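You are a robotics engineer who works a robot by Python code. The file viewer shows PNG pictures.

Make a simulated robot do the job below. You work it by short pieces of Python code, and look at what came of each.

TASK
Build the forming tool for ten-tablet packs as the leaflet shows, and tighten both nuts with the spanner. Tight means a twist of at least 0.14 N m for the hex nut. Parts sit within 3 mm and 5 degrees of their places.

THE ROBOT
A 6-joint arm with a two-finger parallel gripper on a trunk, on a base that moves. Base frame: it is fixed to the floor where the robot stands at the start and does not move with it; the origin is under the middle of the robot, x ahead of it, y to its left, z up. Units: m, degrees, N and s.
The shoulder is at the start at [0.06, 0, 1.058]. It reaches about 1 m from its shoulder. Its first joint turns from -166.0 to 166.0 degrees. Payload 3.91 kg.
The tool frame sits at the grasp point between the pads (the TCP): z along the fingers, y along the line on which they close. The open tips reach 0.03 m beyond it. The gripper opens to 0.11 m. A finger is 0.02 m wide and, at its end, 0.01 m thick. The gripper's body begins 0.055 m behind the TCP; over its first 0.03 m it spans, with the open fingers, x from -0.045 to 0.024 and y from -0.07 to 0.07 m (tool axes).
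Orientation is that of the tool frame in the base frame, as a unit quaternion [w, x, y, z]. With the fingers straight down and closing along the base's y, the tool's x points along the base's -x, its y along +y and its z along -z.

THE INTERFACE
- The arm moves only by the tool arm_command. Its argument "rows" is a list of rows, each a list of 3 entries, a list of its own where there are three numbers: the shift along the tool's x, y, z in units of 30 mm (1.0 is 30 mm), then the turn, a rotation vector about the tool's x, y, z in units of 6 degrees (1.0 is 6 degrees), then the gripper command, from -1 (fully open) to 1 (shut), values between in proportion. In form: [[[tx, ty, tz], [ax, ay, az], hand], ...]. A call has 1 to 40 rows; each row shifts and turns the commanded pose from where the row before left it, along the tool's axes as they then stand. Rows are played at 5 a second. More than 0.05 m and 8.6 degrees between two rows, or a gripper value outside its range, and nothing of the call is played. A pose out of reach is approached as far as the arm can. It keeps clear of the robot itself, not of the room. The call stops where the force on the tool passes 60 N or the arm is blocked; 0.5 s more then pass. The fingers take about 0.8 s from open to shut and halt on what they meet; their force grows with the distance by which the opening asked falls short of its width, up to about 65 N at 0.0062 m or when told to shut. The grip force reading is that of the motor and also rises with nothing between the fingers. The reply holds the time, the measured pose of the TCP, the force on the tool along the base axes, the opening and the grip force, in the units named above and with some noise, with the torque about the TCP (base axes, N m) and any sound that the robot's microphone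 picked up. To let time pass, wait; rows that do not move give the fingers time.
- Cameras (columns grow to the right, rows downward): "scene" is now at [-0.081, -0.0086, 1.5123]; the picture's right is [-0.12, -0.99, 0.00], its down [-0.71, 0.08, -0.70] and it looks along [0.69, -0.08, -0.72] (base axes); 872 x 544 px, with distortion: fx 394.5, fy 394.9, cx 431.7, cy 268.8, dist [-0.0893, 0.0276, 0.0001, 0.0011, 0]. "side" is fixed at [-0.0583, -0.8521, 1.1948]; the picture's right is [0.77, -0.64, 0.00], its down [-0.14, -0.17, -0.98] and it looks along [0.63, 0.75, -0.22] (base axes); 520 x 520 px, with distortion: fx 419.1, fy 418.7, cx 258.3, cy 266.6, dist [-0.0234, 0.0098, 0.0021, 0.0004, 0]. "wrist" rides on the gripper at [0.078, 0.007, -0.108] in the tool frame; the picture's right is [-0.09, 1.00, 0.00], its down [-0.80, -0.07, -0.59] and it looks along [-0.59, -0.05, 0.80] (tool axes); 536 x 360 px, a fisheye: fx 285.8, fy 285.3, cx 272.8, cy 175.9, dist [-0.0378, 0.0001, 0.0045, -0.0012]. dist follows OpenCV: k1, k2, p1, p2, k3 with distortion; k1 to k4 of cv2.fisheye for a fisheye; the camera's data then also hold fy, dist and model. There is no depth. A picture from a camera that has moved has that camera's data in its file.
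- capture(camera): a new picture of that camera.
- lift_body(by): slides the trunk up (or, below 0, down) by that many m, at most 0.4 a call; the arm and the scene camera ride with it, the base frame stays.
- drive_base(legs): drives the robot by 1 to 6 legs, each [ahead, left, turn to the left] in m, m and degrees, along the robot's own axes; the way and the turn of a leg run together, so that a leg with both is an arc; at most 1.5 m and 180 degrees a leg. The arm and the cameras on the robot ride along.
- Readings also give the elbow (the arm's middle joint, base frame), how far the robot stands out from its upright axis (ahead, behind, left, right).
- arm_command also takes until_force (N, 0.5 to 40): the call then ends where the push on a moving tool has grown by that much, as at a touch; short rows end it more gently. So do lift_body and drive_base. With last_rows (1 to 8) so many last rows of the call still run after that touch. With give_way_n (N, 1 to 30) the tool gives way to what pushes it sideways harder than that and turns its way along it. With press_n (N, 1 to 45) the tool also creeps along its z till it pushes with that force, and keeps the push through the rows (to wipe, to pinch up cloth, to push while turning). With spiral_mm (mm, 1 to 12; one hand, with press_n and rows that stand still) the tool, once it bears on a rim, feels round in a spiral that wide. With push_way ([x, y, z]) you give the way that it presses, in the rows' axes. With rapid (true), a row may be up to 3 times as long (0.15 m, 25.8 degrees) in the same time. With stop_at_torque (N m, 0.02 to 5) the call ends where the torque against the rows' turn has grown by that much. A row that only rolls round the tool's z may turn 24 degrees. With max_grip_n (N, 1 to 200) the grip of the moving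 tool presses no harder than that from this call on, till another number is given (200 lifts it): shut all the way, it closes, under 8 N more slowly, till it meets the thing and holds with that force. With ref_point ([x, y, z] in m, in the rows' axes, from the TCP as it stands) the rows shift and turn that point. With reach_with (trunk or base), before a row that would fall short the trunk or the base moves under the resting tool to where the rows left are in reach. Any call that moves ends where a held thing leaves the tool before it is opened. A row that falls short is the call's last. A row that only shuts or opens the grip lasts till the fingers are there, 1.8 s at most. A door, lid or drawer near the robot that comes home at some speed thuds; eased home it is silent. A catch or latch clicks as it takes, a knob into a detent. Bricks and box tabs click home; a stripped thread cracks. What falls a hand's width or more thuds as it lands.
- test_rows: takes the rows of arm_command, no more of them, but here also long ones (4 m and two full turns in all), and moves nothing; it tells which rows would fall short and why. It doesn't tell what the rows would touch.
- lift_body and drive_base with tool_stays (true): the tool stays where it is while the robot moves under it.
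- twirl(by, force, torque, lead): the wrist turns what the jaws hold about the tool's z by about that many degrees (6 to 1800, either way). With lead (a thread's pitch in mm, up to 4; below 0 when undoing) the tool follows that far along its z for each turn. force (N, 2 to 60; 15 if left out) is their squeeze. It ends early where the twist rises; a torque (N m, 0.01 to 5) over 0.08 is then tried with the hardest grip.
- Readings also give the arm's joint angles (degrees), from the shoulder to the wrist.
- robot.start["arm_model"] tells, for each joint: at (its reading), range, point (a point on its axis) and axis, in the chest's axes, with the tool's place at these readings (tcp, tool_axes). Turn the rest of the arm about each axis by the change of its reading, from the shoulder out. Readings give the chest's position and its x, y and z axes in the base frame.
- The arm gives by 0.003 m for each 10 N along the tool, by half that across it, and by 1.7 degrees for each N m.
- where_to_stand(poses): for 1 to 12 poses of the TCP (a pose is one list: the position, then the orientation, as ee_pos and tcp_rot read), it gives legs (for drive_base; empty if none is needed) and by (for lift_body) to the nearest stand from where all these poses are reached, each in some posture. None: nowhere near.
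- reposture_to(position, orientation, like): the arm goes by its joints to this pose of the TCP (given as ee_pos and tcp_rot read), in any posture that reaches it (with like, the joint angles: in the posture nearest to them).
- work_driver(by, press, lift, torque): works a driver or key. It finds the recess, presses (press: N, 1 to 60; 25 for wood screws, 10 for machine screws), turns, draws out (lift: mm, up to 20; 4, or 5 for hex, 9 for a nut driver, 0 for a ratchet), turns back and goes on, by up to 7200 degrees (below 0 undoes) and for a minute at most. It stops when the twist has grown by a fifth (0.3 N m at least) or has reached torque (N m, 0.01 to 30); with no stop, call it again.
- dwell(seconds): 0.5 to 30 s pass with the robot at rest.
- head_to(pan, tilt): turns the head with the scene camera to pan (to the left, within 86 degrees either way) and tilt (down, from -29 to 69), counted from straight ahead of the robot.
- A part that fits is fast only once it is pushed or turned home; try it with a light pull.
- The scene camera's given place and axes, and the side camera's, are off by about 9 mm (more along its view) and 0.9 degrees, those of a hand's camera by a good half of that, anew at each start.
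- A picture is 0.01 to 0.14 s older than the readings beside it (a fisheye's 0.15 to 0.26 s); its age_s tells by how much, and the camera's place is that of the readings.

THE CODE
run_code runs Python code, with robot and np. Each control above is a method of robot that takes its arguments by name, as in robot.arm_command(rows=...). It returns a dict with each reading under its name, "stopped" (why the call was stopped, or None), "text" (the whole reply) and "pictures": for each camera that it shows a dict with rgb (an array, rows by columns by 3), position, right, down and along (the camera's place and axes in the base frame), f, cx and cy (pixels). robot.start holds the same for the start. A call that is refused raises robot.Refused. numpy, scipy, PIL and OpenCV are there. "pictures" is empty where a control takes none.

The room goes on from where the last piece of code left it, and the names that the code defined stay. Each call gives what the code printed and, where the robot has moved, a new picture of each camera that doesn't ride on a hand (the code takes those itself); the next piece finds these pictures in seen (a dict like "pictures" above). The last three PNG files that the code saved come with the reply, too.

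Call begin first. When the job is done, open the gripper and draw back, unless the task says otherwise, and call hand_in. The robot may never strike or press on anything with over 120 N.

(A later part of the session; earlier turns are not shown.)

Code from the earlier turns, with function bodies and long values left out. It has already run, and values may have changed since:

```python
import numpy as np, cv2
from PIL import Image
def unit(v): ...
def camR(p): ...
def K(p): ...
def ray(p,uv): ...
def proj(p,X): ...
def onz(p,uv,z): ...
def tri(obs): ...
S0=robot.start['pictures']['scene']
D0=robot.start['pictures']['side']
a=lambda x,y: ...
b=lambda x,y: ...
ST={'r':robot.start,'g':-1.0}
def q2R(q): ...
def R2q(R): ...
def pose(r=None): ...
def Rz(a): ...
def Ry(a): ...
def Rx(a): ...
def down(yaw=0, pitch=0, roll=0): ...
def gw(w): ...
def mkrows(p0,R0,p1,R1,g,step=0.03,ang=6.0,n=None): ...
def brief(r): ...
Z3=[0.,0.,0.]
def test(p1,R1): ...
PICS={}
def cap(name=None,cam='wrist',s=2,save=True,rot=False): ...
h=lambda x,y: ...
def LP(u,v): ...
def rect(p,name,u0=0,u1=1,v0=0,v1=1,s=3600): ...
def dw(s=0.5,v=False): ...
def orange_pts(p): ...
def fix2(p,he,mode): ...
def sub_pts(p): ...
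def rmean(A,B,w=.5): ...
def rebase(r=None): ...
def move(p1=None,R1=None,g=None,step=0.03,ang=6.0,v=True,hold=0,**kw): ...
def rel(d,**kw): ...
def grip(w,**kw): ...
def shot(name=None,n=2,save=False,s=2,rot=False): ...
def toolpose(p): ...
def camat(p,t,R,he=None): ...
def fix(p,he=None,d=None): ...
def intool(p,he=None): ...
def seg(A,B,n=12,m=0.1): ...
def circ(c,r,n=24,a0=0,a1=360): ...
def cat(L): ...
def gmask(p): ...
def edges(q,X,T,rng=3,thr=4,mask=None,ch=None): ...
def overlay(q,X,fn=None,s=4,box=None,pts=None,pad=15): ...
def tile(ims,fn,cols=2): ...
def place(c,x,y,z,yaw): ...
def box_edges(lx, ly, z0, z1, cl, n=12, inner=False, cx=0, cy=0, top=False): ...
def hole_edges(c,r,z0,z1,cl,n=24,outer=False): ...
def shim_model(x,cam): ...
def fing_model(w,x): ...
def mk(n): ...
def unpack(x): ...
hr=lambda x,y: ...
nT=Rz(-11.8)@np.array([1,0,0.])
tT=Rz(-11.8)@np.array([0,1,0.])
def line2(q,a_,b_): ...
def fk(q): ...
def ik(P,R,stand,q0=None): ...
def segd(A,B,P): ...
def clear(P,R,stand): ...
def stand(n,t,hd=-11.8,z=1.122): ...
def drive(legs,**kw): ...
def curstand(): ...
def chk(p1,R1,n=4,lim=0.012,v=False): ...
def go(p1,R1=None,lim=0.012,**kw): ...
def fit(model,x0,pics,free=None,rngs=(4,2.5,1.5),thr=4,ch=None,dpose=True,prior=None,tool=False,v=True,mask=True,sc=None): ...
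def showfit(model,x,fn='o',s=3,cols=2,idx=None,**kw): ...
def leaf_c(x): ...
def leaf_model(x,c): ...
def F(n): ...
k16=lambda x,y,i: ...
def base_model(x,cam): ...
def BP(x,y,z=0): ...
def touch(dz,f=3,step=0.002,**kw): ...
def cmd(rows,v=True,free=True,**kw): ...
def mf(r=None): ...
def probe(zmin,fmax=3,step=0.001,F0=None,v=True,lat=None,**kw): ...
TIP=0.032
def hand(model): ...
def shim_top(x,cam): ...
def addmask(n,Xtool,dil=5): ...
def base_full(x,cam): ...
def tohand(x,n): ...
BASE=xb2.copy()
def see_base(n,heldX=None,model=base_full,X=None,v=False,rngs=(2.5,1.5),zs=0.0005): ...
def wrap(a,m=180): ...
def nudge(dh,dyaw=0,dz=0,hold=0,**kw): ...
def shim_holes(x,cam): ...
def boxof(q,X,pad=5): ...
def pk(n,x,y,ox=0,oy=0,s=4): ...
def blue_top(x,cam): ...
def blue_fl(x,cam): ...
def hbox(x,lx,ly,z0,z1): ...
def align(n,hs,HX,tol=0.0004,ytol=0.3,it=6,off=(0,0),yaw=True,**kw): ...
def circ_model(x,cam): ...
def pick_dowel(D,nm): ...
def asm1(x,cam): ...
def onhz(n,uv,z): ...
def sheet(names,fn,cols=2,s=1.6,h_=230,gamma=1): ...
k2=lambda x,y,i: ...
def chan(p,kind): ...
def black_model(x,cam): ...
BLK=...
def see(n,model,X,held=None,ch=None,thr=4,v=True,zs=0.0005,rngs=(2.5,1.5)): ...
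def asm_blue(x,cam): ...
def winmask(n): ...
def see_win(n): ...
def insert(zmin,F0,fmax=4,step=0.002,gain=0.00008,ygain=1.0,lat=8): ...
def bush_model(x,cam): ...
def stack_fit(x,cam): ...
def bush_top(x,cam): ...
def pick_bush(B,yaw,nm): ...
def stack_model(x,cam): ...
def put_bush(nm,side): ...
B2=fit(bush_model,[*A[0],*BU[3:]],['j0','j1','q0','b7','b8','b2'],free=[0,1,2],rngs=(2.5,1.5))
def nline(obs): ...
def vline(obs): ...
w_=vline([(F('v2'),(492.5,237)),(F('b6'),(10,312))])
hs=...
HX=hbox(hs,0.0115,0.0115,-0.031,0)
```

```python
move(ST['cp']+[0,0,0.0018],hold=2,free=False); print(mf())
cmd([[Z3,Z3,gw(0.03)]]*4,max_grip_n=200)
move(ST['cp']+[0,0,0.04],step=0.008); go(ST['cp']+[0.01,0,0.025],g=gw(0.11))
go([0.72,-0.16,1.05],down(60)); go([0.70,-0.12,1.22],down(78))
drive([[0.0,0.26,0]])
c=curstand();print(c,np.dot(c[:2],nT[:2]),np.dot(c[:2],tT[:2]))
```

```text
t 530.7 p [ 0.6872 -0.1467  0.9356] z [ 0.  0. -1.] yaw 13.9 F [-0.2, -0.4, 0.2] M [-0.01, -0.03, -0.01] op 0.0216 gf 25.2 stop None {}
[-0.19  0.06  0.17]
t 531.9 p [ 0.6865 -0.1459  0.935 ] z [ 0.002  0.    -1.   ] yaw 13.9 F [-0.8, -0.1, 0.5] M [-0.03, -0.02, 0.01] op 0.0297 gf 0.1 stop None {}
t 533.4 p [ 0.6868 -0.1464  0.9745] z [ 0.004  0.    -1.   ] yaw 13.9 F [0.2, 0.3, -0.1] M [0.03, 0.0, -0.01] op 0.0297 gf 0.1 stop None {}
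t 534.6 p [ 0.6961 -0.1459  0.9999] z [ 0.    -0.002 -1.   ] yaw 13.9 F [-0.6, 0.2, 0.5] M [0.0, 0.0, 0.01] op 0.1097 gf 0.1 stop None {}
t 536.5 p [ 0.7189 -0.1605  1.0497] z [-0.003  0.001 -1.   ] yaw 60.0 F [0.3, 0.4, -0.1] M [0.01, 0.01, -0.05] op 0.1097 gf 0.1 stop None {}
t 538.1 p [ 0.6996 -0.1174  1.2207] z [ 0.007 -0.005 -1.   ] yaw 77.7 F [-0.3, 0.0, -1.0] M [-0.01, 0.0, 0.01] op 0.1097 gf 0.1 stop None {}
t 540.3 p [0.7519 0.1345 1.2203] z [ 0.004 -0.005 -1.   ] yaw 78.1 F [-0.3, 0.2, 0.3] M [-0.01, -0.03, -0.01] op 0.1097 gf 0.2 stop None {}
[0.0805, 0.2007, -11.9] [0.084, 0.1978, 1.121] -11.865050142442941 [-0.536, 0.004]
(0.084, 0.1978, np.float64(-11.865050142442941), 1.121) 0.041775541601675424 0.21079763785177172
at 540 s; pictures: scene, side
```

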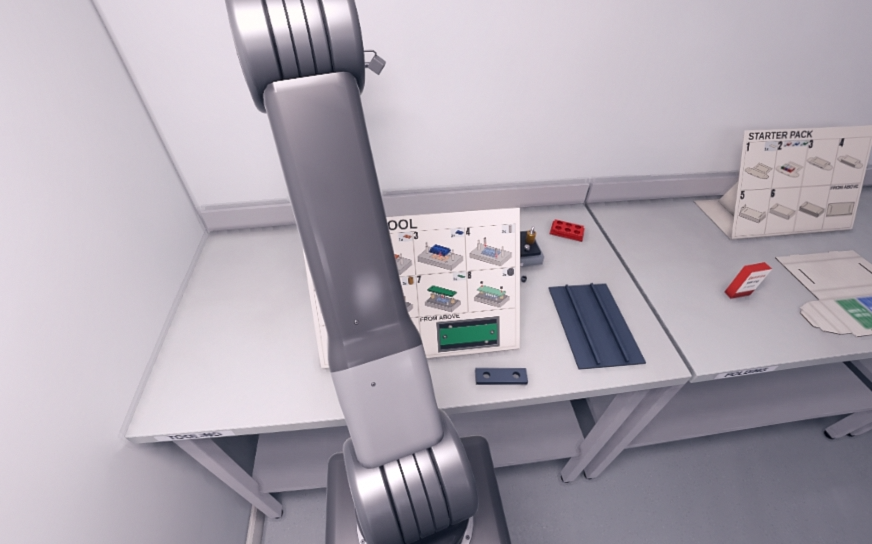

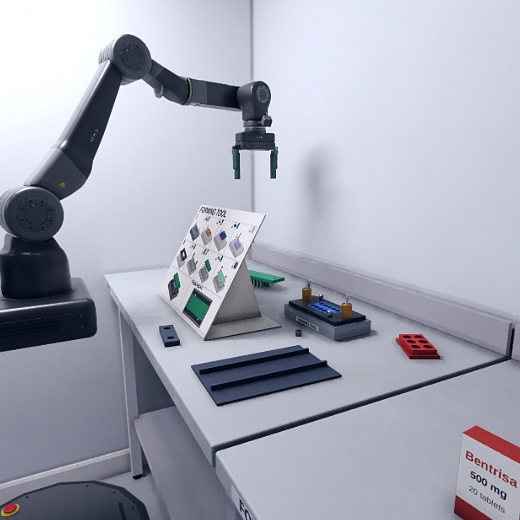

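```python
drive([[0.012,0,0]],until_force=10)
go([0.79,0.17,1.10],down(80)); go([0.79,0.17,1.02]); shot('n0')
go([0.79,0.20,0.97]); shot('n1')
go([0.795,0.165,0.98],down(35)); shot('n2')
go([0.805,0.165,0.98],down(-10)); shot('n3')
go([0.80,0.15,0.98],down(-55)); shot('n4')
go([0.85,0.055,0.96],down(-12)); shot('n5')
go([0.80,0.16,1.0],down(35))
sheet(['n0','n1','n2','n3','n4','n5'],'sp')
```

```text
t 541.3 p [0.7633 0.1328 1.2207] z [ 0.004 -0.005 -1.   ] yaw 78.1 F [0.2, 0.7, 0.1] M [0.03, 0.0, 0.01] op 0.1097 gf 0.1 stop None {}
[0.0962, 0.1944, -11.9] [0.0956, 0.1956, 1.1217] -11.865050142442941 [-0.536, 0.004]
t 542.8 p [0.79   0.1719 1.0993] z [-0.006  0.    -1.   ] yaw 80.0 F [0.4, 0.2, -0.2] M [0.0, 0.02, 0.0] op 0.1097 gf 0.1 stop None {}
t 543.8 p [0.7892 0.1722 1.0194] z [-0.004  0.002 -1.   ] yaw 80.0 F [0.3, 0.3, 0.1] M [-0.01, 0.01, -0.02] op 0.1097 gf 0.1 stop None {}
t 545.1 p [0.7906 0.1986 0.9707] z [-0.006  0.    -1.   ] yaw 80.0 F [0.2, -1.4, 0.8] M [0.0, -0.02, 0.03] op 0.1097 gf 0.1 stop None {}
t 547.5 p [0.7963 0.1637 0.9822] z [ 0.003 -0.001 -1.   ] yaw 34.9 F [-0.6, 0.2, 0.2] M [-0.01, -0.02, -0.01] op 0.1097 gf 0.1 stop None {}
t 550.0 p [0.8069 0.1644 0.9805] z [ 0.004 -0.004 -1.   ] yaw -10.1 F [0.2, -0.7, 1.0] M [-0.02, -0.01, -0.01] op 0.1097 gf 0.0 stop None {}
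t 552.6 p [0.8011 0.1483 0.9798] z [ 0.006 -0.001 -1.   ] yaw -55.2 F [0.3, -0.2, -1.2] M [-0.01, 0.01, 0.03] op 0.1097 gf 0.1 stop None {}
t 555.2 p [0.8504 0.0537 0.9615] z [ 0.004  0.002 -1.   ] yaw -11.9 F [0.6, 0.1, 0.2] M [-0.01, 0.02, 0.0] op 0.1097 gf 0.1 stop None {}
t 557.6 p [0.8005 0.1589 1.0008] z [ 0.003 -0.001 -1.   ] yaw 35.2 F [-0.4, 0.8, 0.4] M [0.01, 0.0, 0.0] op 0.1097 gf 0.0 stop None {}
at 558 s; pictures: scene, side, sp.png
```

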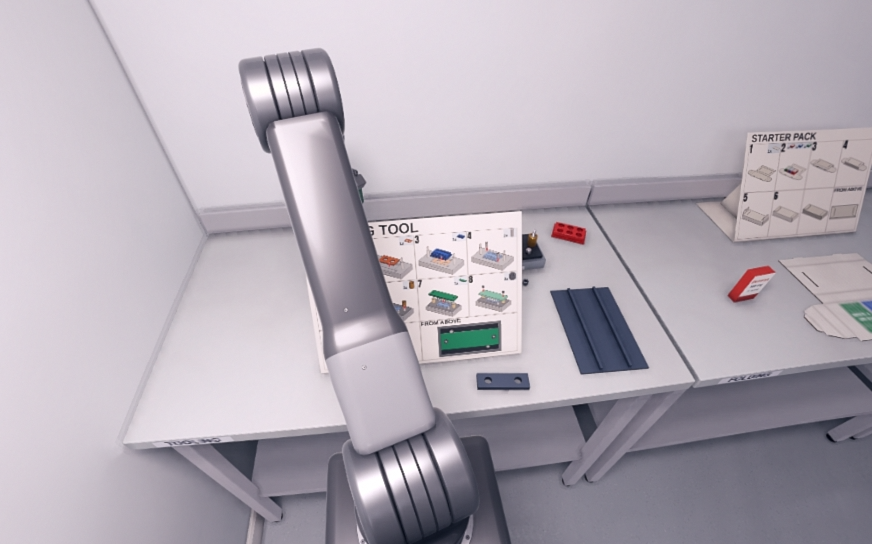

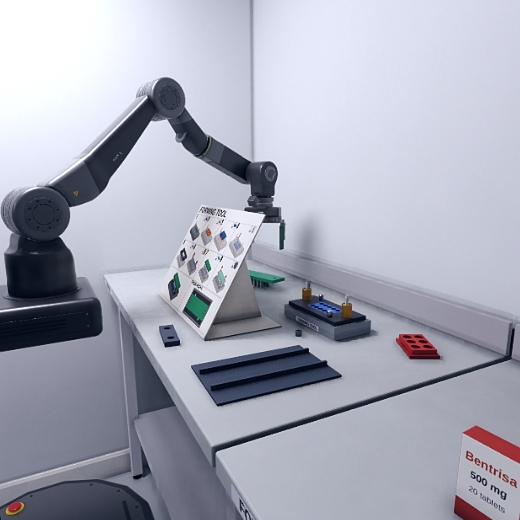

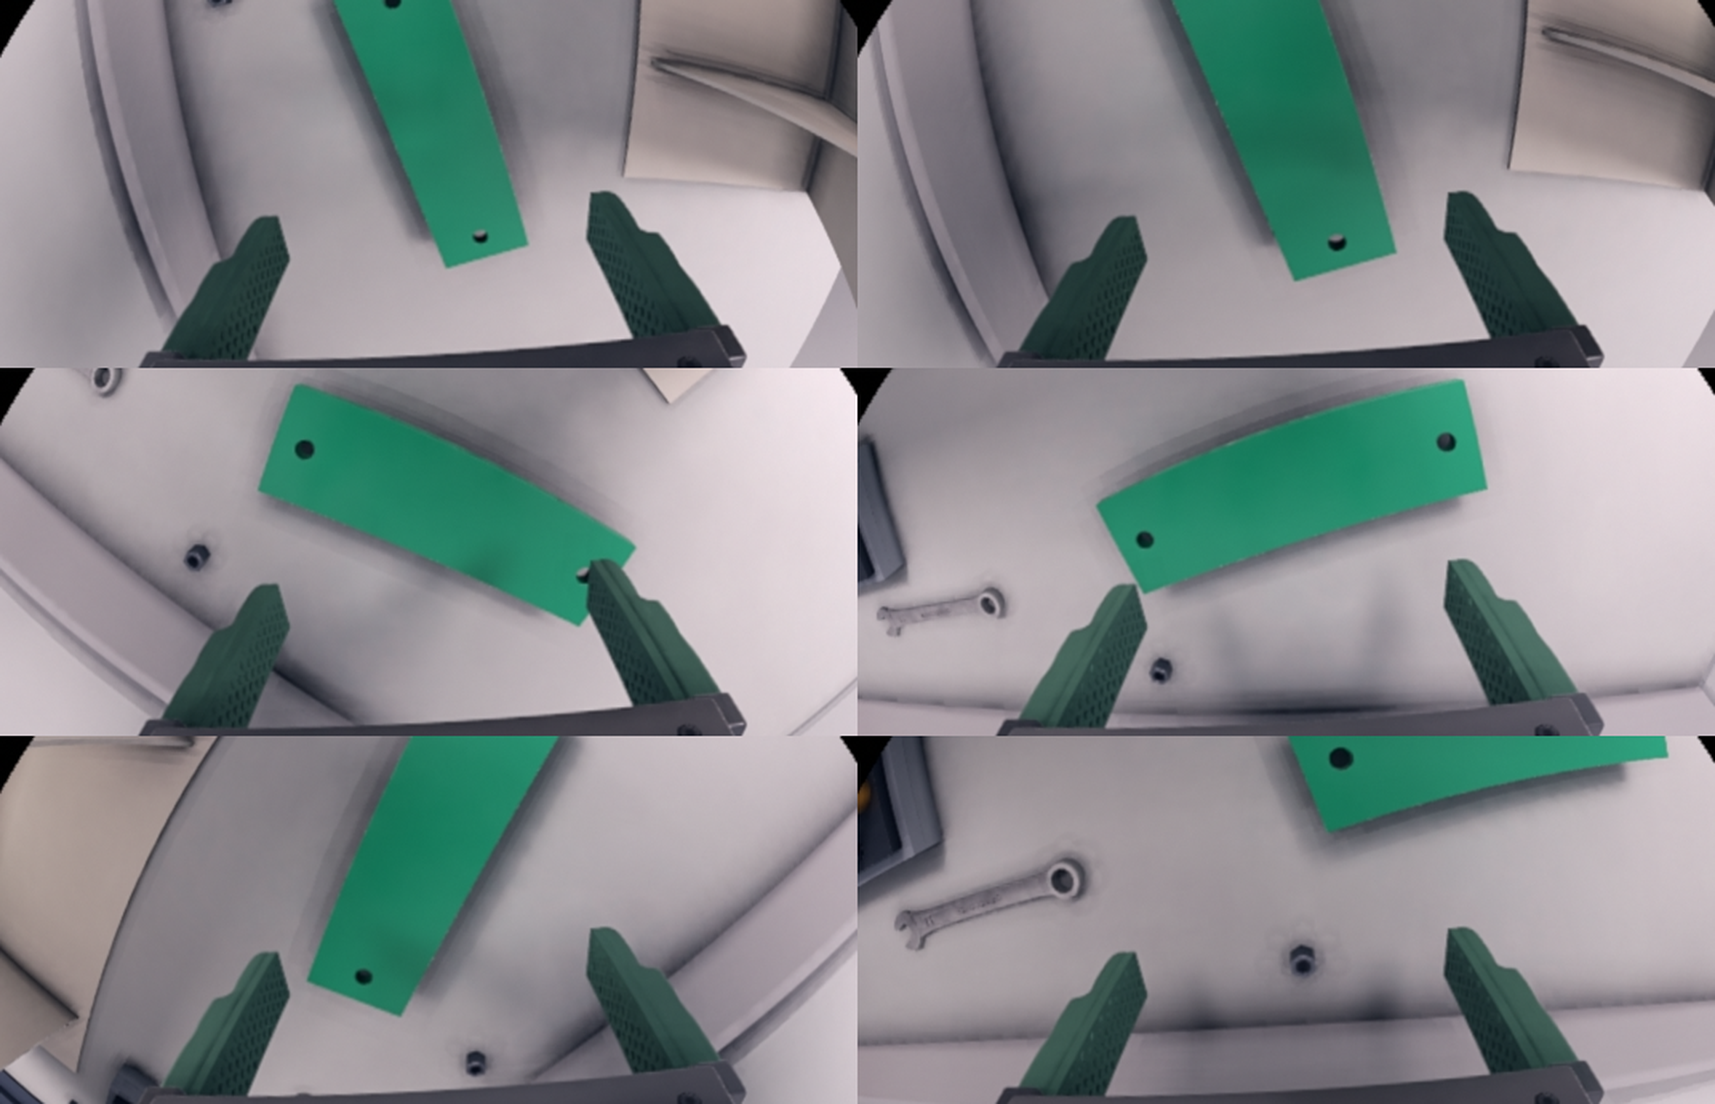

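```python
A=tri([(F('n2'),k2(304,449,2)),(F('n3'),k2(1145,540,3)),(F('n4'),k2(363,976,4)),(F('n5'),k2(1340,758,5))])
B=tri([(F('n0'),k2(480,236,0)),(F('n1'),k2(1337,242,1)),(F('n3'),k2(1446,441,3))])
print(A,B); c=(A[0]+B[0])/2; d=B[0]-A[0]; yw=np.degrees(np.arctan2(d[1],d[0]))-90; print(c,yw,np.linalg.norm(d))
print((onz(F('n3'),[k2(*u,3) for u in[(1098,505),(1143,594),(1487,488),(1463,380)]],c[2])-c)@Rz(yw))
def green_model(x,cam):
    cl=Rz(-x[3])@(cam-x[:3])
    return place(cat([box_edges(x[4],x[5],-x[8],0,cl,n=16),circ((0,x[6],0),x[7],16),circ((0,-x[6],0),x[7],16)]),*x[:4])
GR=fit(green_model,[*c,yw,0.027,0.092,0.076,0.0045,0.009],['n0','n1','n2','n3','n4','n5'],rngs=(3,1.5,1.2))
showfit(green_model,GR,s=3,idx=[1,2,3,4])
print('nut2',tri([(F('n2'),k2(195,561,2)),(F('n3'),k2(1160,674,3)),(F('n4'),k2(476,1067,4)),(F('n5'),k2(1302,965,5))]))
```

```text
(array([0.7912, 0.0912, 0.8849]), [array([0.7, 0.1]), array([-0.5, -0.2]), array([0.3, 0.3]), array([-0.3,  0.2])]) (array([0.7786, 0.2431, 0.8857]), [array([0.1, 0.1]), array([ 0.1, -0.3]), array([0.1, 0.2])])
[0.7849 0.1672 0.8853] 4.765078863919811 0.1523629863845981
[[-0.027  -0.09    0.    ]
 [ 0.0274 -0.0919  0.    ]
 [ 0.0278  0.0918  0.    ]
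 [-0.0271  0.0918  0.    ]]
x [0.78503, 0.16735, 0.88574, 4.59739, 0.02783, 0.09175, 0.07594, 0.00454, 0.00692] 
sd [0.0002, 0.00022, 0.0007, 0.04928, 0.0001, 0.00032, 0.00026, 5e-05, 0.00107] rms px 0.21 n [67, 57, 74, 92, 59, 47]
nut2 (array([0.8935, 0.0469, 0.8574]), [array([-0.2, -0.3]), array([-0.1,  0.5]), array([ 0.1, -0.3]), array([ 0.3, -0.2])])
at 558 s; pictures: o.png
```

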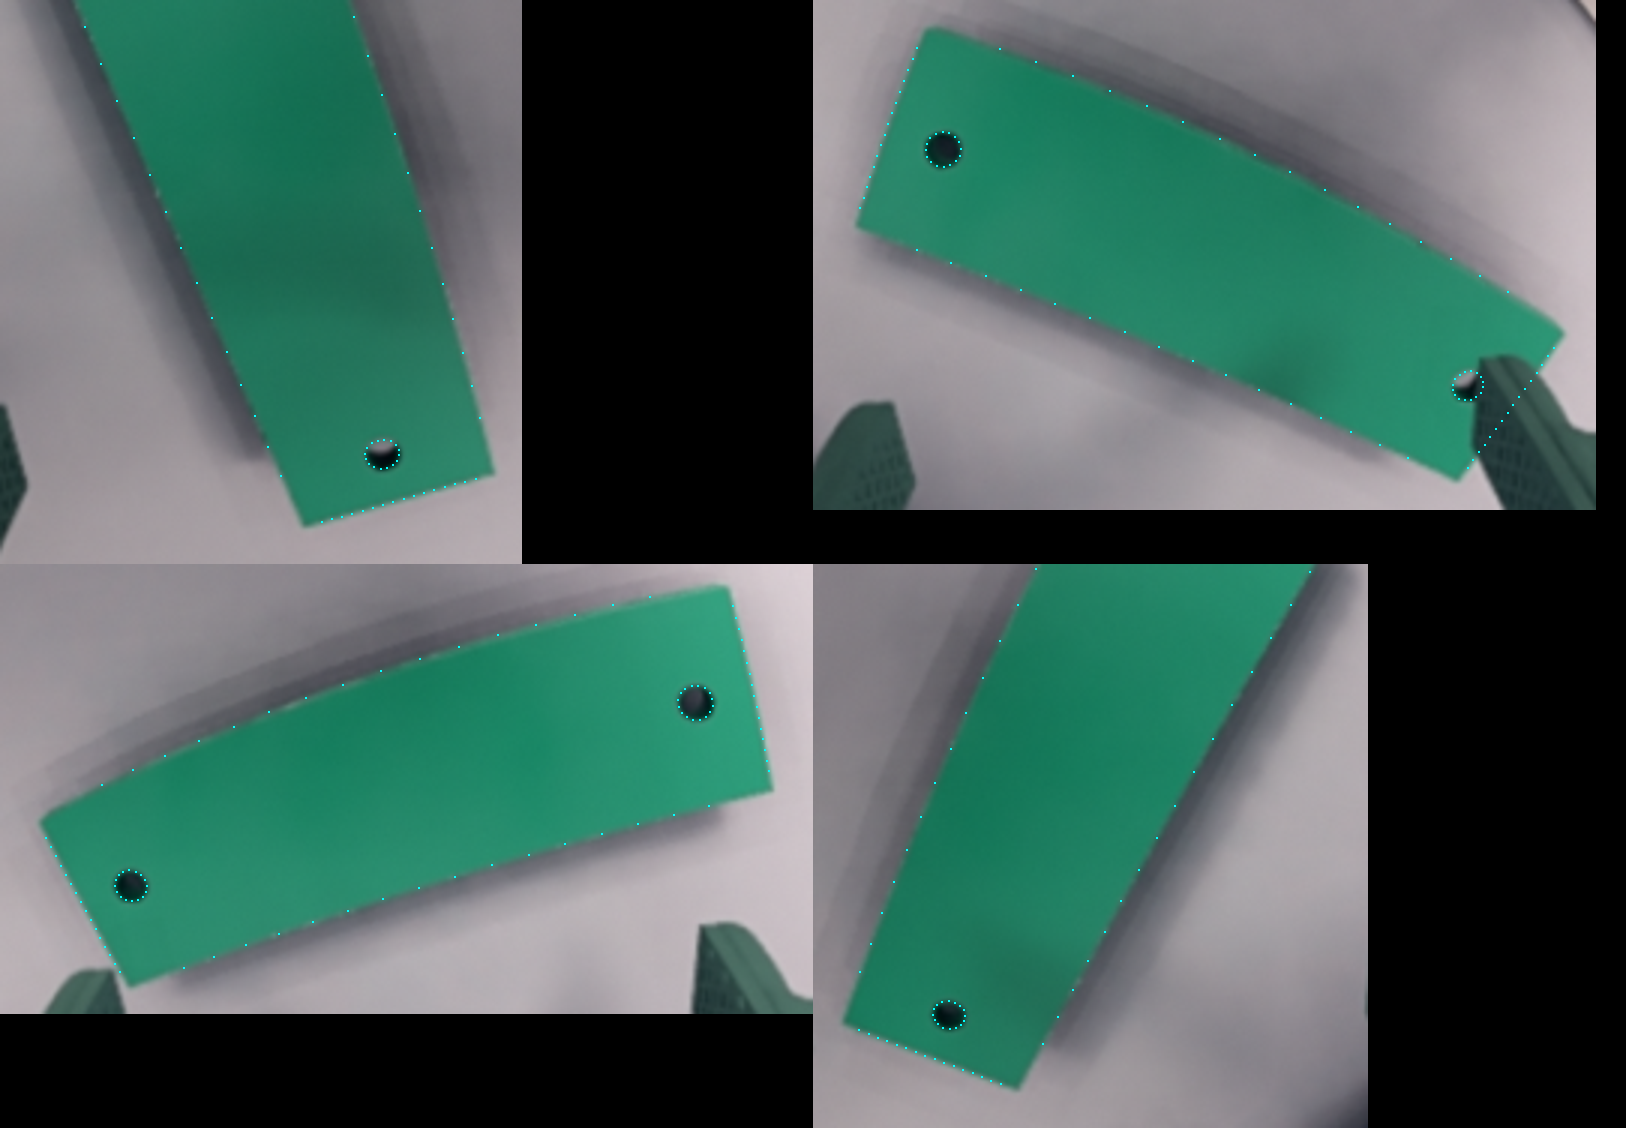

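```python
gy=GR[3]+90; G0=GR[:3]+Rz(gy)@np.array([-0.010,0,0])
go([G0[0],G0[1],0.97],down(gy),g=gw(0.075)); chk([G0[0],G0[1],0.905],ST['cR'],v=True)
go([G0[0],G0[1],0.928],step=0.015)
hg=see('n6',green_model,GR)
nudge([0,hg[1]*0.7],wrap(hg[3]-90)*0.7,GR[2]+TIP-0.012-ST['cp'][2],step=0.006,hold=3); brief(ST['r']);print(mf())
cmd([[Z3,Z3,1.0]]*6,max_grip_n=55); print(mf())
move(ST['cp']+[0,0,0.01],step=0.003,hold=2); print(mf()); move(ST['cp']+[0,0,0.07],step=0.015)
shot('n7',save=True); print(mf())
hs=fit(hand(green_model),[0.010,0,-0.020,90,*GR[4:],0,0],['n7'],free=[0,1,2,3,10],tool=True,rngs=(3,1.5),prior={10:(0,0.3),2:(-0.02,0.001)})
showfit(hand(green_model),hs,s=3,cols=1)
```

```text
t 560.1 p [0.7855 0.157  0.9714] z [ 0.004 -0.001 -1.   ] yaw -265.2 F [0.1, -0.1, -0.2] M [0.0, 0.0, -0.01] op 0.0749 gf 0.0 stop None {}
clear 0.038 [-15.  64.   0.  61.  -0.  55. -91.]
t 561.1 p [0.7865 0.1579 0.928 ] z [ 0.001 -0.001 -1.   ] yaw -265.4 F [-0.3, -0.6, -1.0] M [0.03, -0.03, -0.01] op 0.0749 gf 0.0 stop None {}
x [0.01047, 2e-05, -0.04248, -90.15739, 0.02783, 0.09175, 0.07594, 0.00454, 0.00692, 0.18092, 0.01906] 
sd [0.00014, 7e-05, 0.00029, 0.07874, 0.0, 0.0, 0.0, 0.0, 0.0, 0.0, 0.0] rms px 0.18 n [44]
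t 563.0 p [0.787  0.1569 0.9044] z [ 0.001 -0.001 -1.   ] yaw -265.4 F [-0.6, -0.3, -0.1] M [0.0, -0.01, 0.0] op 0.0749 gf 0.1 stop None {}
[-0.05 -0.13 -0.06]
t 565.2 p [0.7854 0.157  0.9064] z [ 0. -0. -1.] yaw -265.2 F [0.3, 0.5, 0.7] M [-0.04, -0.08, 0.03] op 0.0551 gf 51.2 stop None {}
[ 0.05  0.14 -0.03]
t 566.5 p [0.7858 0.1573 0.914 ] z [-0.001 -0.001 -1.   ] yaw -265.2 F [0.1, -0.3, -3.9] M [-0.03, -0.03, -0.01] op 0.0551 gf 51.2 stop None {}
[ 0.39 -0.52 -3.14]
t 567.9 p [0.7864 0.1574 0.9851] z [-0.001 -0.001 -1.   ] yaw -265.2 F [0.9, 0.5, -2.5] M [-0.06, 0.0, -0.01] op 0.0551 gf 51.3 stop None {}
[ 0.07 -0.1  -2.58]
x [0.01011, -0.00013, -0.02011, 89.87995, 0.02783, 0.09175, 0.07594, 0.00454, 0.00692, 0.0, 0.03034] 
sd [0.00015, 0.00011, 0.00036, 0.10537, 0.0, 0.0, 0.0, 0.0, 0.0, 0.0, 0.265] rms px 0.57 n [31]
at 568 s; pictures: scene, side, n7.png, o.png
```

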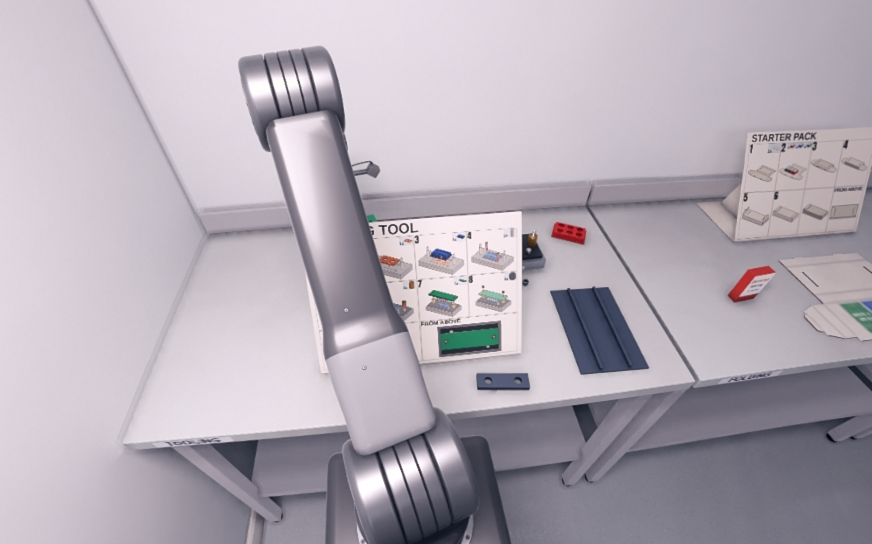

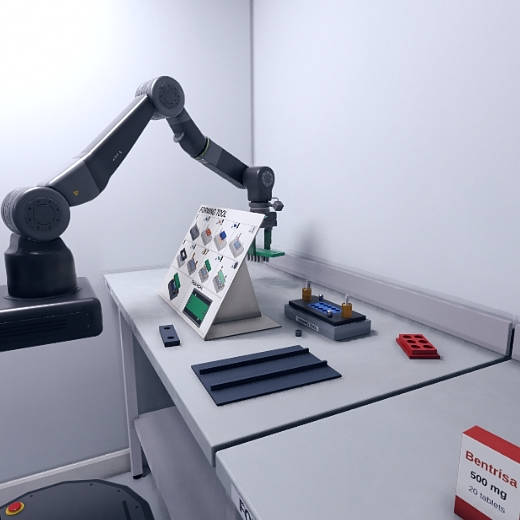

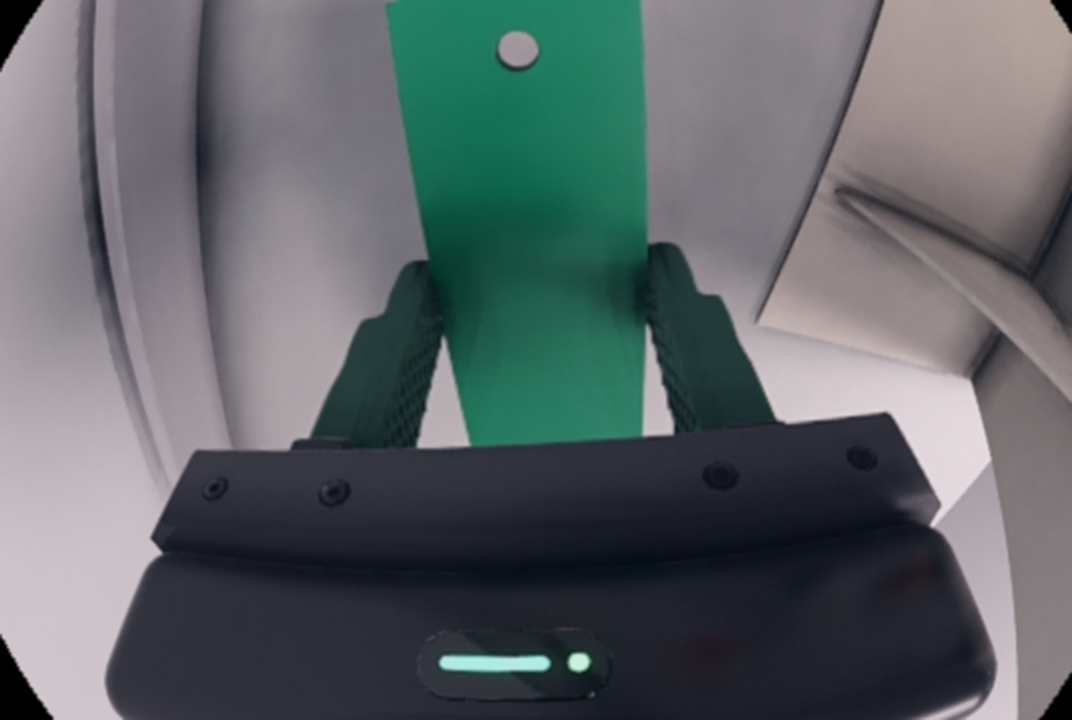

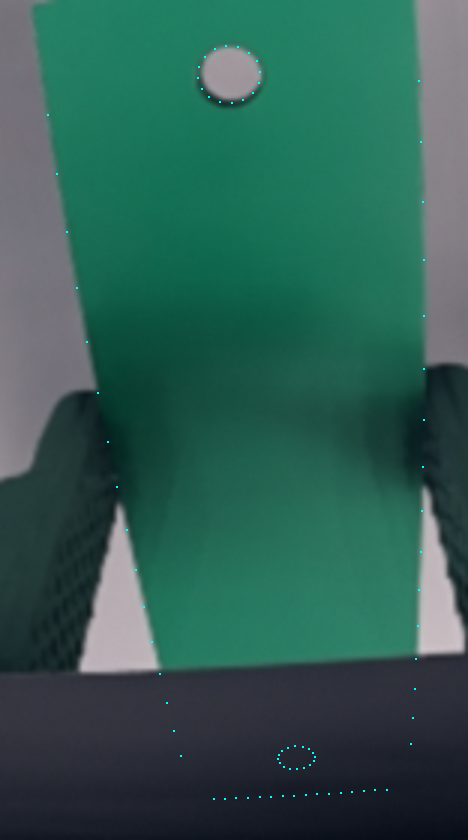

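```python
hs[:4]=[0.0104,0,-0.0201,90.0]
go(ST['cp']+[0,0,0.04])
Pg=BP(0,-0.0104,0)
chk(Pg+[0,0,0.145],down(BASE[3]+90),n=8,v=True)
go(BP(0.02,0.15,0.145),down(BASE[3]+90)); go(Pg+[0,0,0.145]); chk(Pg+[0,0,0.065],ST['cR'],v=True); move(Pg+[0,0,0.097],step=0.01)
shot('n8',save=True)
def asm3(x,cam):
    cl=Rz(-x[3])@(cam-x[:3])
    return place(cat([box_edges(x[9],x[10],0,0,cl,n=24),box_edges(BLK[4],BLK[5],0.01,0.01,cl,n=24),circ((0,-0.076,0.06),0.0035,12)]),*x[:4])
h0=tohand(BASE,'n8'); print(h0)
overlay(intool(PICS['n8']),hand(asm3)(h0,intool(PICS['n8'])['position'])[0],'o',s=4,box=(130,0,400,230))
p=robot.capture(camera='side')['pictures']['side']
Image.fromarray(p['rgb']).crop((275,250,385,350)).resize((990,900),Image.LANCZOS).save('side.png')
```

```text
t 569.3 p [0.7859 0.1567 1.0258] z [-0.001 -0.001 -1.   ] yaw -265.2 F [-0.2, -0.6, -2.5] M [-0.02, 0.03, 0.0] op 0.0551 gf 51.1 stop None {}
clear 0.046 [  21.   57.    0.   52.   -0.   71. -112.]
t 572.2 p [ 0.7194 -0.0784  1.0218] z [ 0.003  0.005 -1.   ] yaw 79.1 F [-0.3, -0.2, -2.9] M [-0.02, 0.01, 0.04] op 0.0551 gf 51.4 stop None {}
t 573.9 p [ 0.6683 -0.2315  1.0224] z [ 0.005  0.004 -1.   ] yaw 79.3 F [-0.1, 0.5, -3.6] M [-0.03, 0.02, 0.02] op 0.0551 gf 51.2 stop None {}
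clear 0.054 [  21.   63.    0.   55.   -0.   62. -112.]
t 575.5 p [ 0.6705 -0.2319  0.9736] z [ 0.005  0.004 -1.   ] yaw 79.1 F [0.0, 0.5, -1.9] M [-0.05, -0.02, -0.03] op 0.0551 gf 51.5 stop None {}
[  0.0105   0.0013  -0.0963 -90.0397   0.0295   0.0466   0.0311   0.0572   0.0062   0.0522   0.1003   0.2325   0.3372]
at 576 s; pictures: scene, side, n8.png, o.png, side.png
```

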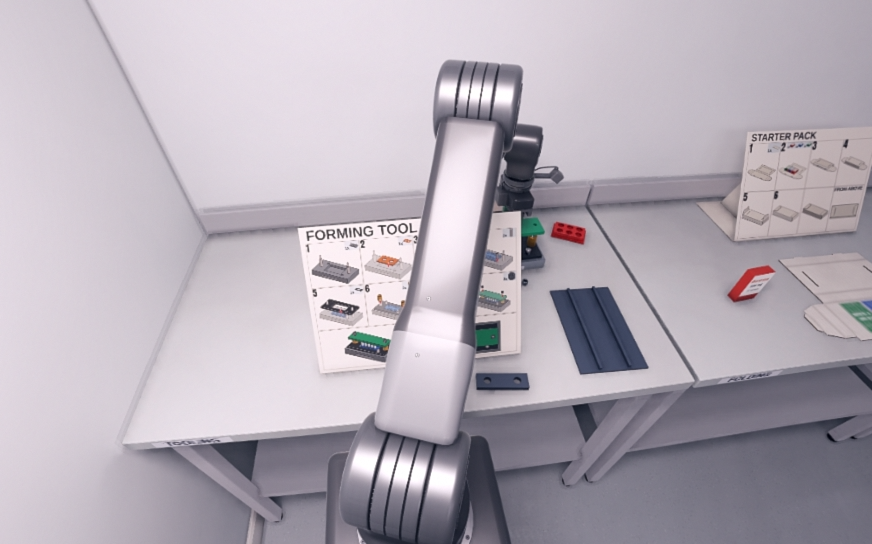

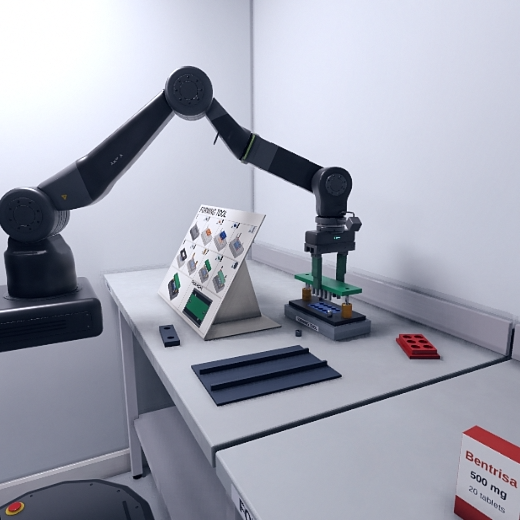

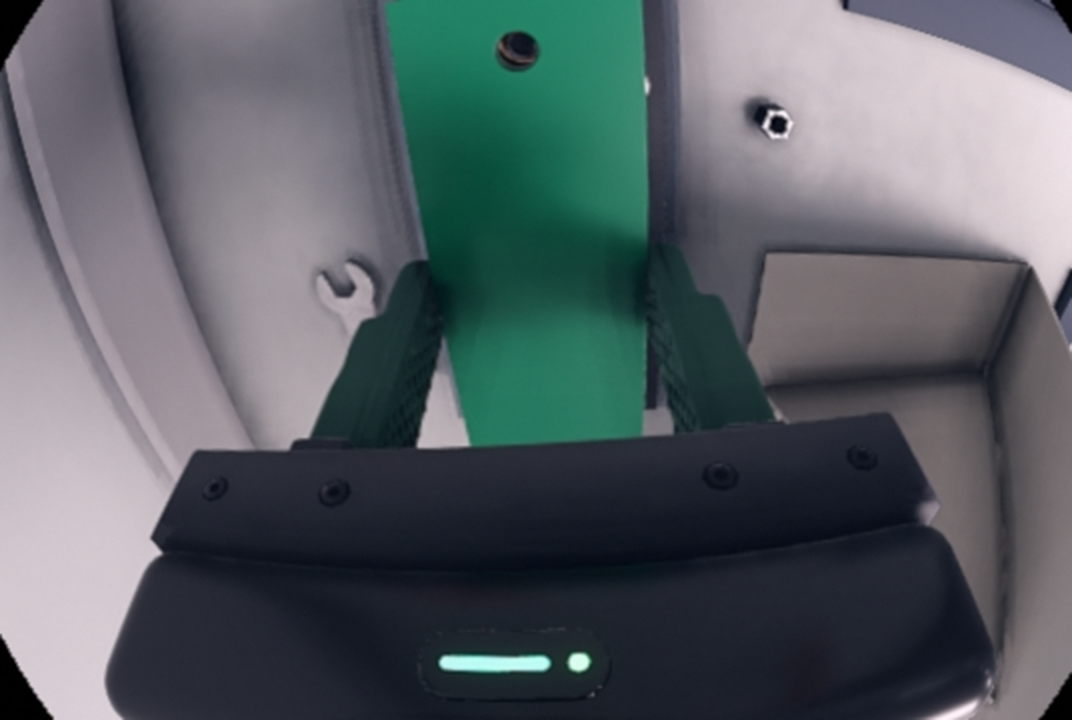

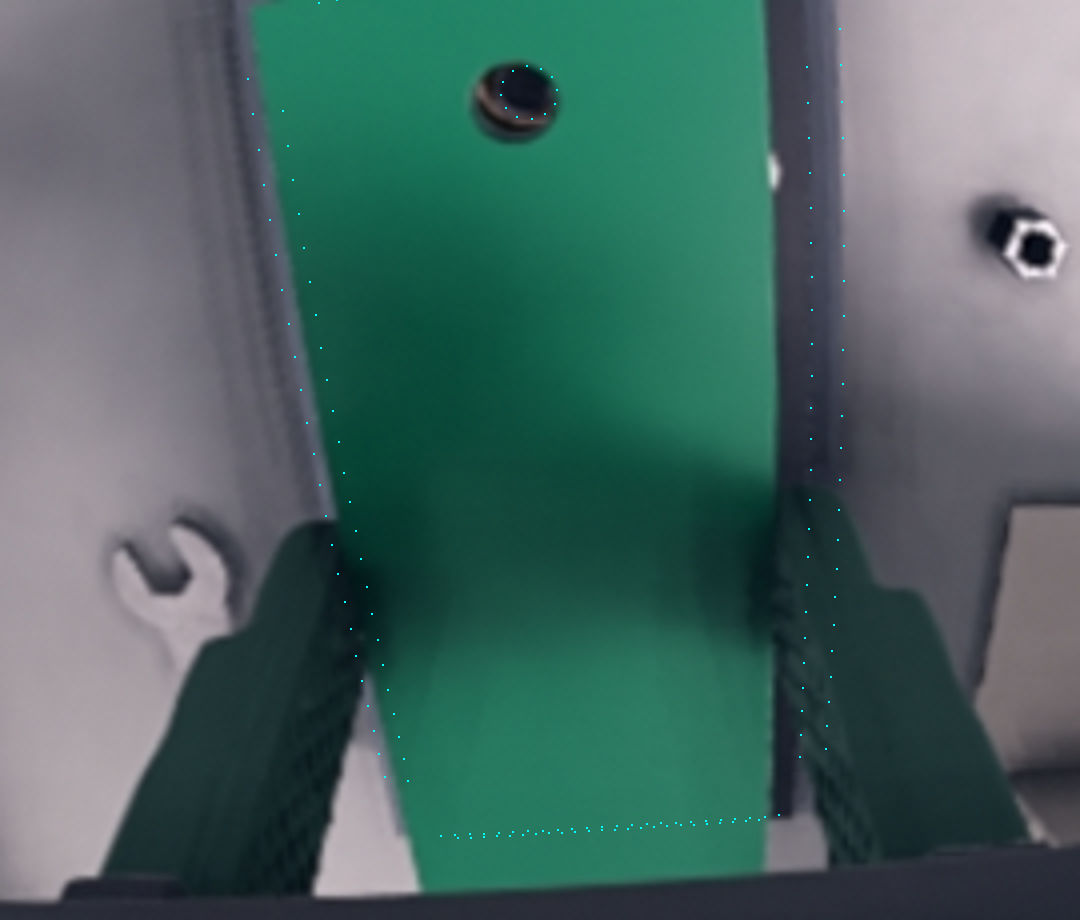

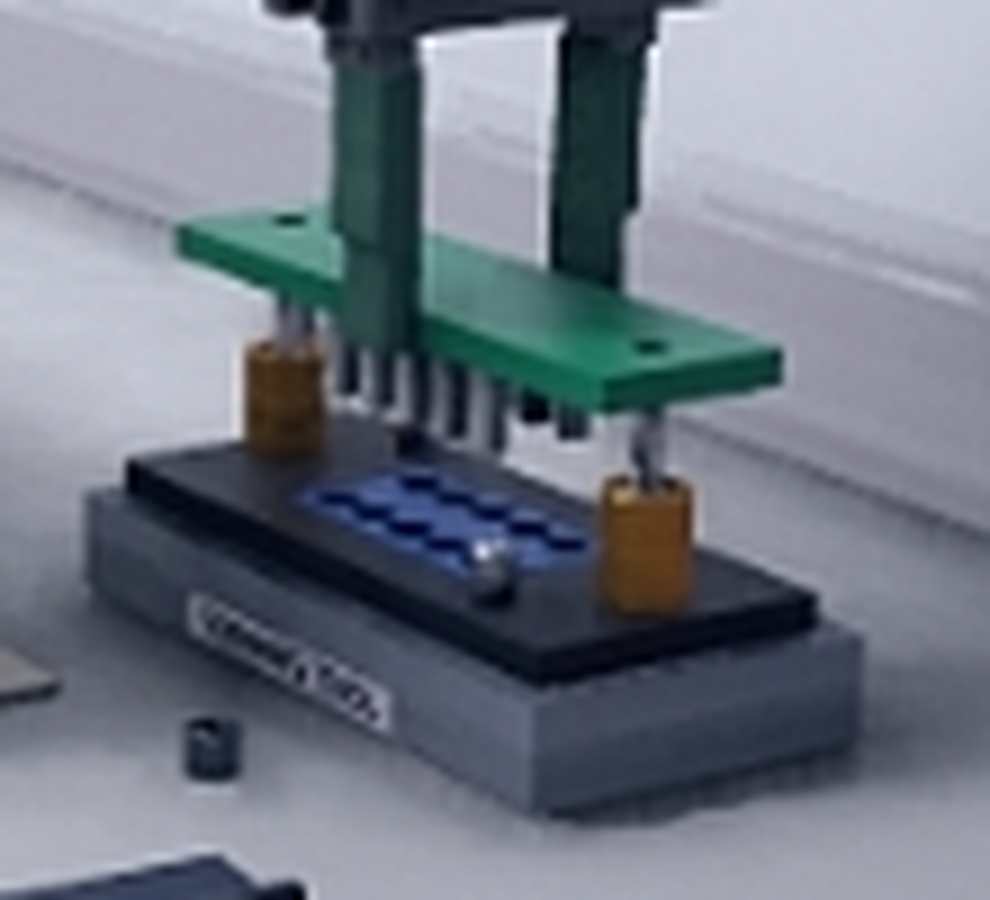

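```python
nudge((0.0,0.0007),0,-0.003,hold=3)
dw(1);F0=mf();print(F0)
insert(0.94,F0,step=0.002)
shot('n9'); Image.fromarray(PICS['n9']['rgb']).crop((180,0,380,130)).resize((1000,650),Image.BICUBIC).save('o.png')
p=robot.capture(camera='side')['pictures']['side']
Image.fromarray(p['rgb']).crop((275,250,385,350)).resize((990,900),Image.LANCZOS).save('side.png')
```

```text
[-0.3   0.28 -2.68]
cz 0.9694 [0.6696, -0.2325, 0.9689] [ 0.5 -0.2 -0.2] [-0.04, 0.02, -0.01] 0.0551  
cz 0.9674 [0.6702, -0.2318, 0.9678] [ 0.5 -0.2 -0.2] [-0.03, 0.01, -0.03] 0.0551  
cz 0.9654 [0.6689, -0.2308, 0.9647] [ 0.5 -0.4 -0. ] [-0.04, 0.0, -0.03] 0.0551  
cz 0.9634 [0.6694, -0.2303, 0.9632] [ 0.3 -0.3 -0.1] [-0.03, 0.0, -0.01] 0.0551  
cz 0.9614 [0.6703, -0.2303, 0.9599] [ 0.1 -0.8  0.2] [-0.07, 0.01, -0.03] 0.0551  
cz 0.9594 [0.6695, -0.2305, 0.9595] [ 0.2 -1.1  0.2] [-0.04, -0.01, 0.02] 0.0551  
cz 0.9574 [0.669, -0.2307, 0.9573] [ 0.  -1.  -0.4] [-0.05, 0.02, -0.01] 0.0551  
cz 0.9554 [0.6691, -0.2314, 0.9537] [ 0.3 -0.4 -0.2] [0.0, -0.03, 0.01] 0.0551  
cz 0.9534 [0.6693, -0.2308, 0.9531] [ 0.2 -0.3 -0.1] [-0.03, -0.01, 0.01] 0.0551  
cz 0.9514 [0.6688, -0.2309, 0.9513] [-0.1 -0.6 -0.4] [-0.04, 0.03, 0.02] 0.0551  
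cz 0.9494 [0.6696, -0.2312, 0.9489] [ 0.4 -0.6  0.3] [-0.11, 0.02, 0.01] 0.0551  
cz 0.9474 [0.6696, -0.2326, 0.9486] [0.1 0.  4.6] [-0.3, 0.08, 0.02] 0.0551
at 589 s; pictures: scene, side, o.png, side.png
```

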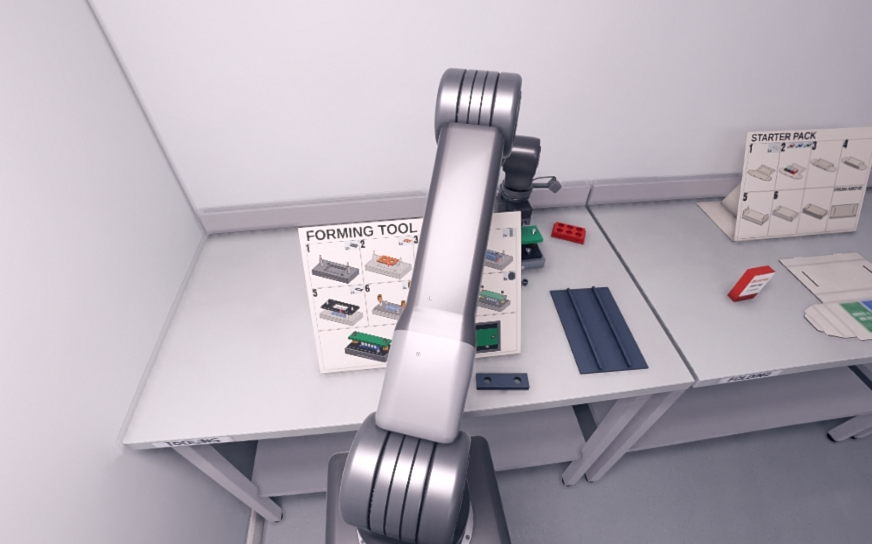

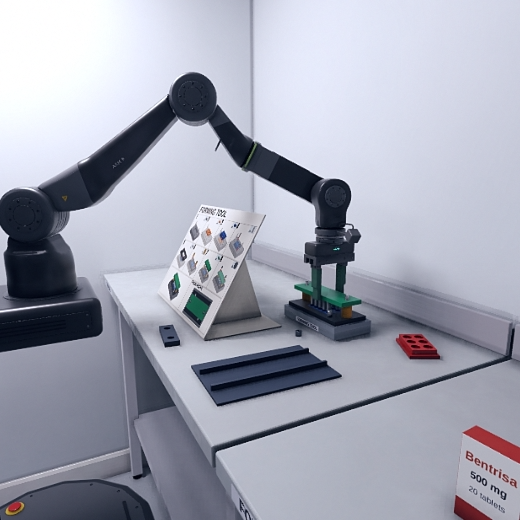

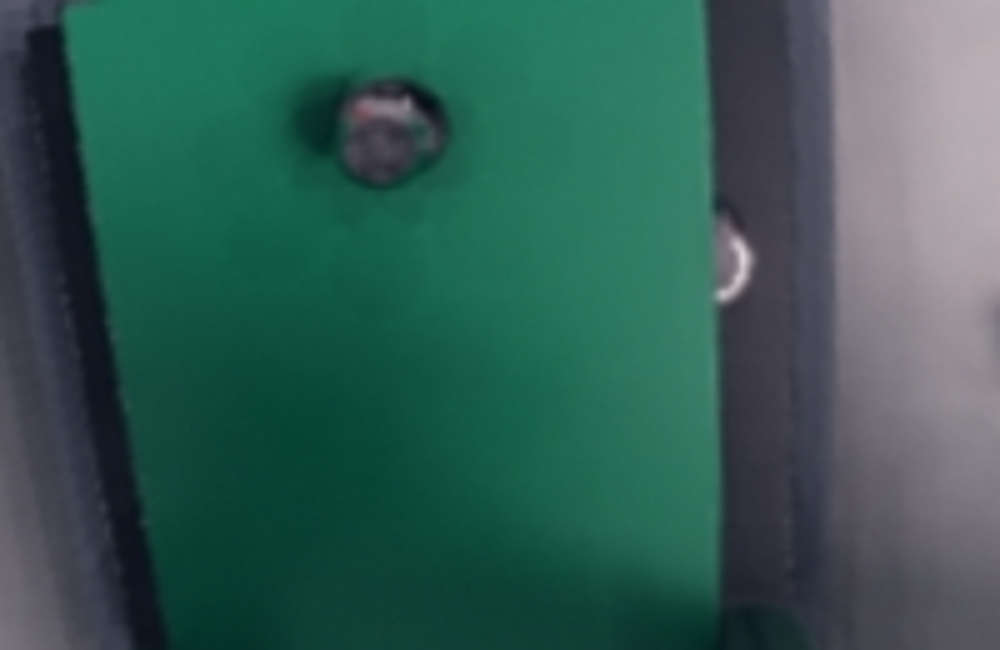

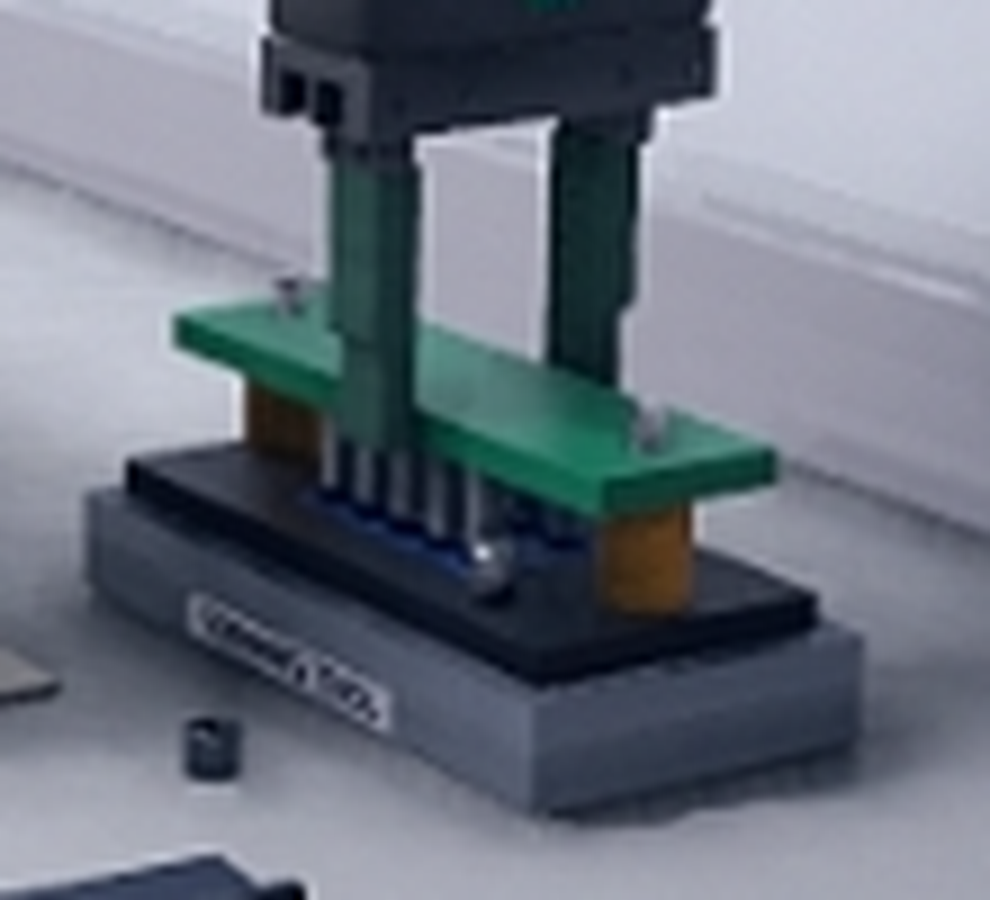

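```python
cmd([[Z3,Z3,gw(0.07)]]*4,max_grip_n=200)
move(ST['cp']+[0,0,0.03],step=0.008); go(BP(0,0.0,0.135),g=gw(0.11)); shot('r0')
go(BP(0,-0.07,0.115),down(BASE[3]+45)); shot('r1')
go(BP(0,-0.07,0.115),down(BASE[3])); shot('r2')
go(BP(0.01,0.0,0.135),down(BASE[3])); shot('r3')
go(BP(0.005,0.07,0.115),down(BASE[3]+10)); shot('r4')
go(BP(0.0,0.07,0.115),down(BASE[3]+90)); shot('r5')
def green_top(x,cam):
    cl=Rz(-x[3])@(cam-x[:3]); return place(box_edges(x[4],x[5],-0.01,0,cl,n=20),*x[:4])
rn=['r%d'%i for i in range(6)]
GT=fit(green_top,[*BP(0,0,0.051),BASE[3],GR[4],GR[5]],rn,free=[0,1,2,3],rngs=(2.5,1.5),ch='green')
print(Rz(-BASE[3])@(GT[:3]-BASE[:3]),GT[3]-BASE[3])
ims=[]
for q in fit.cams:
    for sd in(-1,1):
        X=np.vstack([circ(BP(0,sd*0.076,0.060),0.0035,12)[0],circ(BP(0,sd*0.076,0.051),0.004,12)[0]]); u=proj(q,X).mean(0)
        if 20<u[0]<510 and 5<u[1]<200: ims.append(overlay(q,X,s=8,box=(int(u[0])-22,int(u[1])-22,int(u[0])+22,int(u[1])+22)))
tile(ims,'o',4); showfit(green_top,GT,'o2',s=2,cols=3)
```

```text
t 590.8 p [ 0.6698 -0.2328  0.9484] z [ 0.  0. -1.] yaw 79.1 F [-0.4, 0.1, -0.4] M [-0.01, 0.0, 0.03] op 0.0704 gf 0.1 stop None {}
t 592.0 p [ 0.6695 -0.231   0.9756] z [ 0.  0. -1.] yaw 79.1 F [1.3, -0.3, -1.1] M [0.0, -0.03, -0.01] op 0.0704 gf 0.1 stop None {}
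t 592.9 p [ 0.6712 -0.2208  1.0124] z [ 0.  0. -1.] yaw 79.1 F [-0.6, -0.1, 0.2] M [0.0, 0.01, 0.0] op 0.1098 gf 0.1 stop None {}
t 595.6 p [ 0.6598 -0.2908  0.9917] z [ 0.004  0.001 -1.   ] yaw 33.9 F [0.0, -0.1, 0.0] M [0.0, 0.01, 0.01] op 0.1098 gf 0.1 stop None {}
t 598.0 p [ 0.6589 -0.2906  0.9917] z [ 0.004 -0.    -1.   ] yaw -10.9 F [-0.2, -0.3, -0.4] M [0.0, 0.0, -0.01] op 0.1098 gf 0.0 stop None {}
t 599.5 p [ 0.6811 -0.2212  1.0122] z [ 0.006 -0.003 -1.   ] yaw -10.8 F [0.2, 0.2, 0.4] M [-0.02, 0.0, -0.02] op 0.1098 gf 0.1 stop None {}
t 601.1 p [ 0.6901 -0.152   0.9927] z [ 0.  0. -1.] yaw -1.1 F [-0.2, 0.3, -0.3] M [-0.02, 0.0, -0.02] op 0.1098 gf 0.1 stop None {}
t 604.8 p [ 0.6848 -0.1522  0.9921] z [-0.001  0.004 -1.   ] yaw 79.4 F [0.2, -0.1, -0.8] M [0.01, -0.02, -0.02] op 0.1098 gf 0.1 stop None {}
x [0.67119, -0.22224, 0.92816, -10.91471, 0.02783, 0.09175] 
sd [0.0006, 0.00042, 0.00037, 0.05822, 0.0, 0.0] rms px 0.30 n [59, 42, 73, 76, 77, 41]
[-0.0003 -0.0016  0.0507] 0.025335107062851137
at 605 s; pictures: scene, side, o.png, o2.png
```

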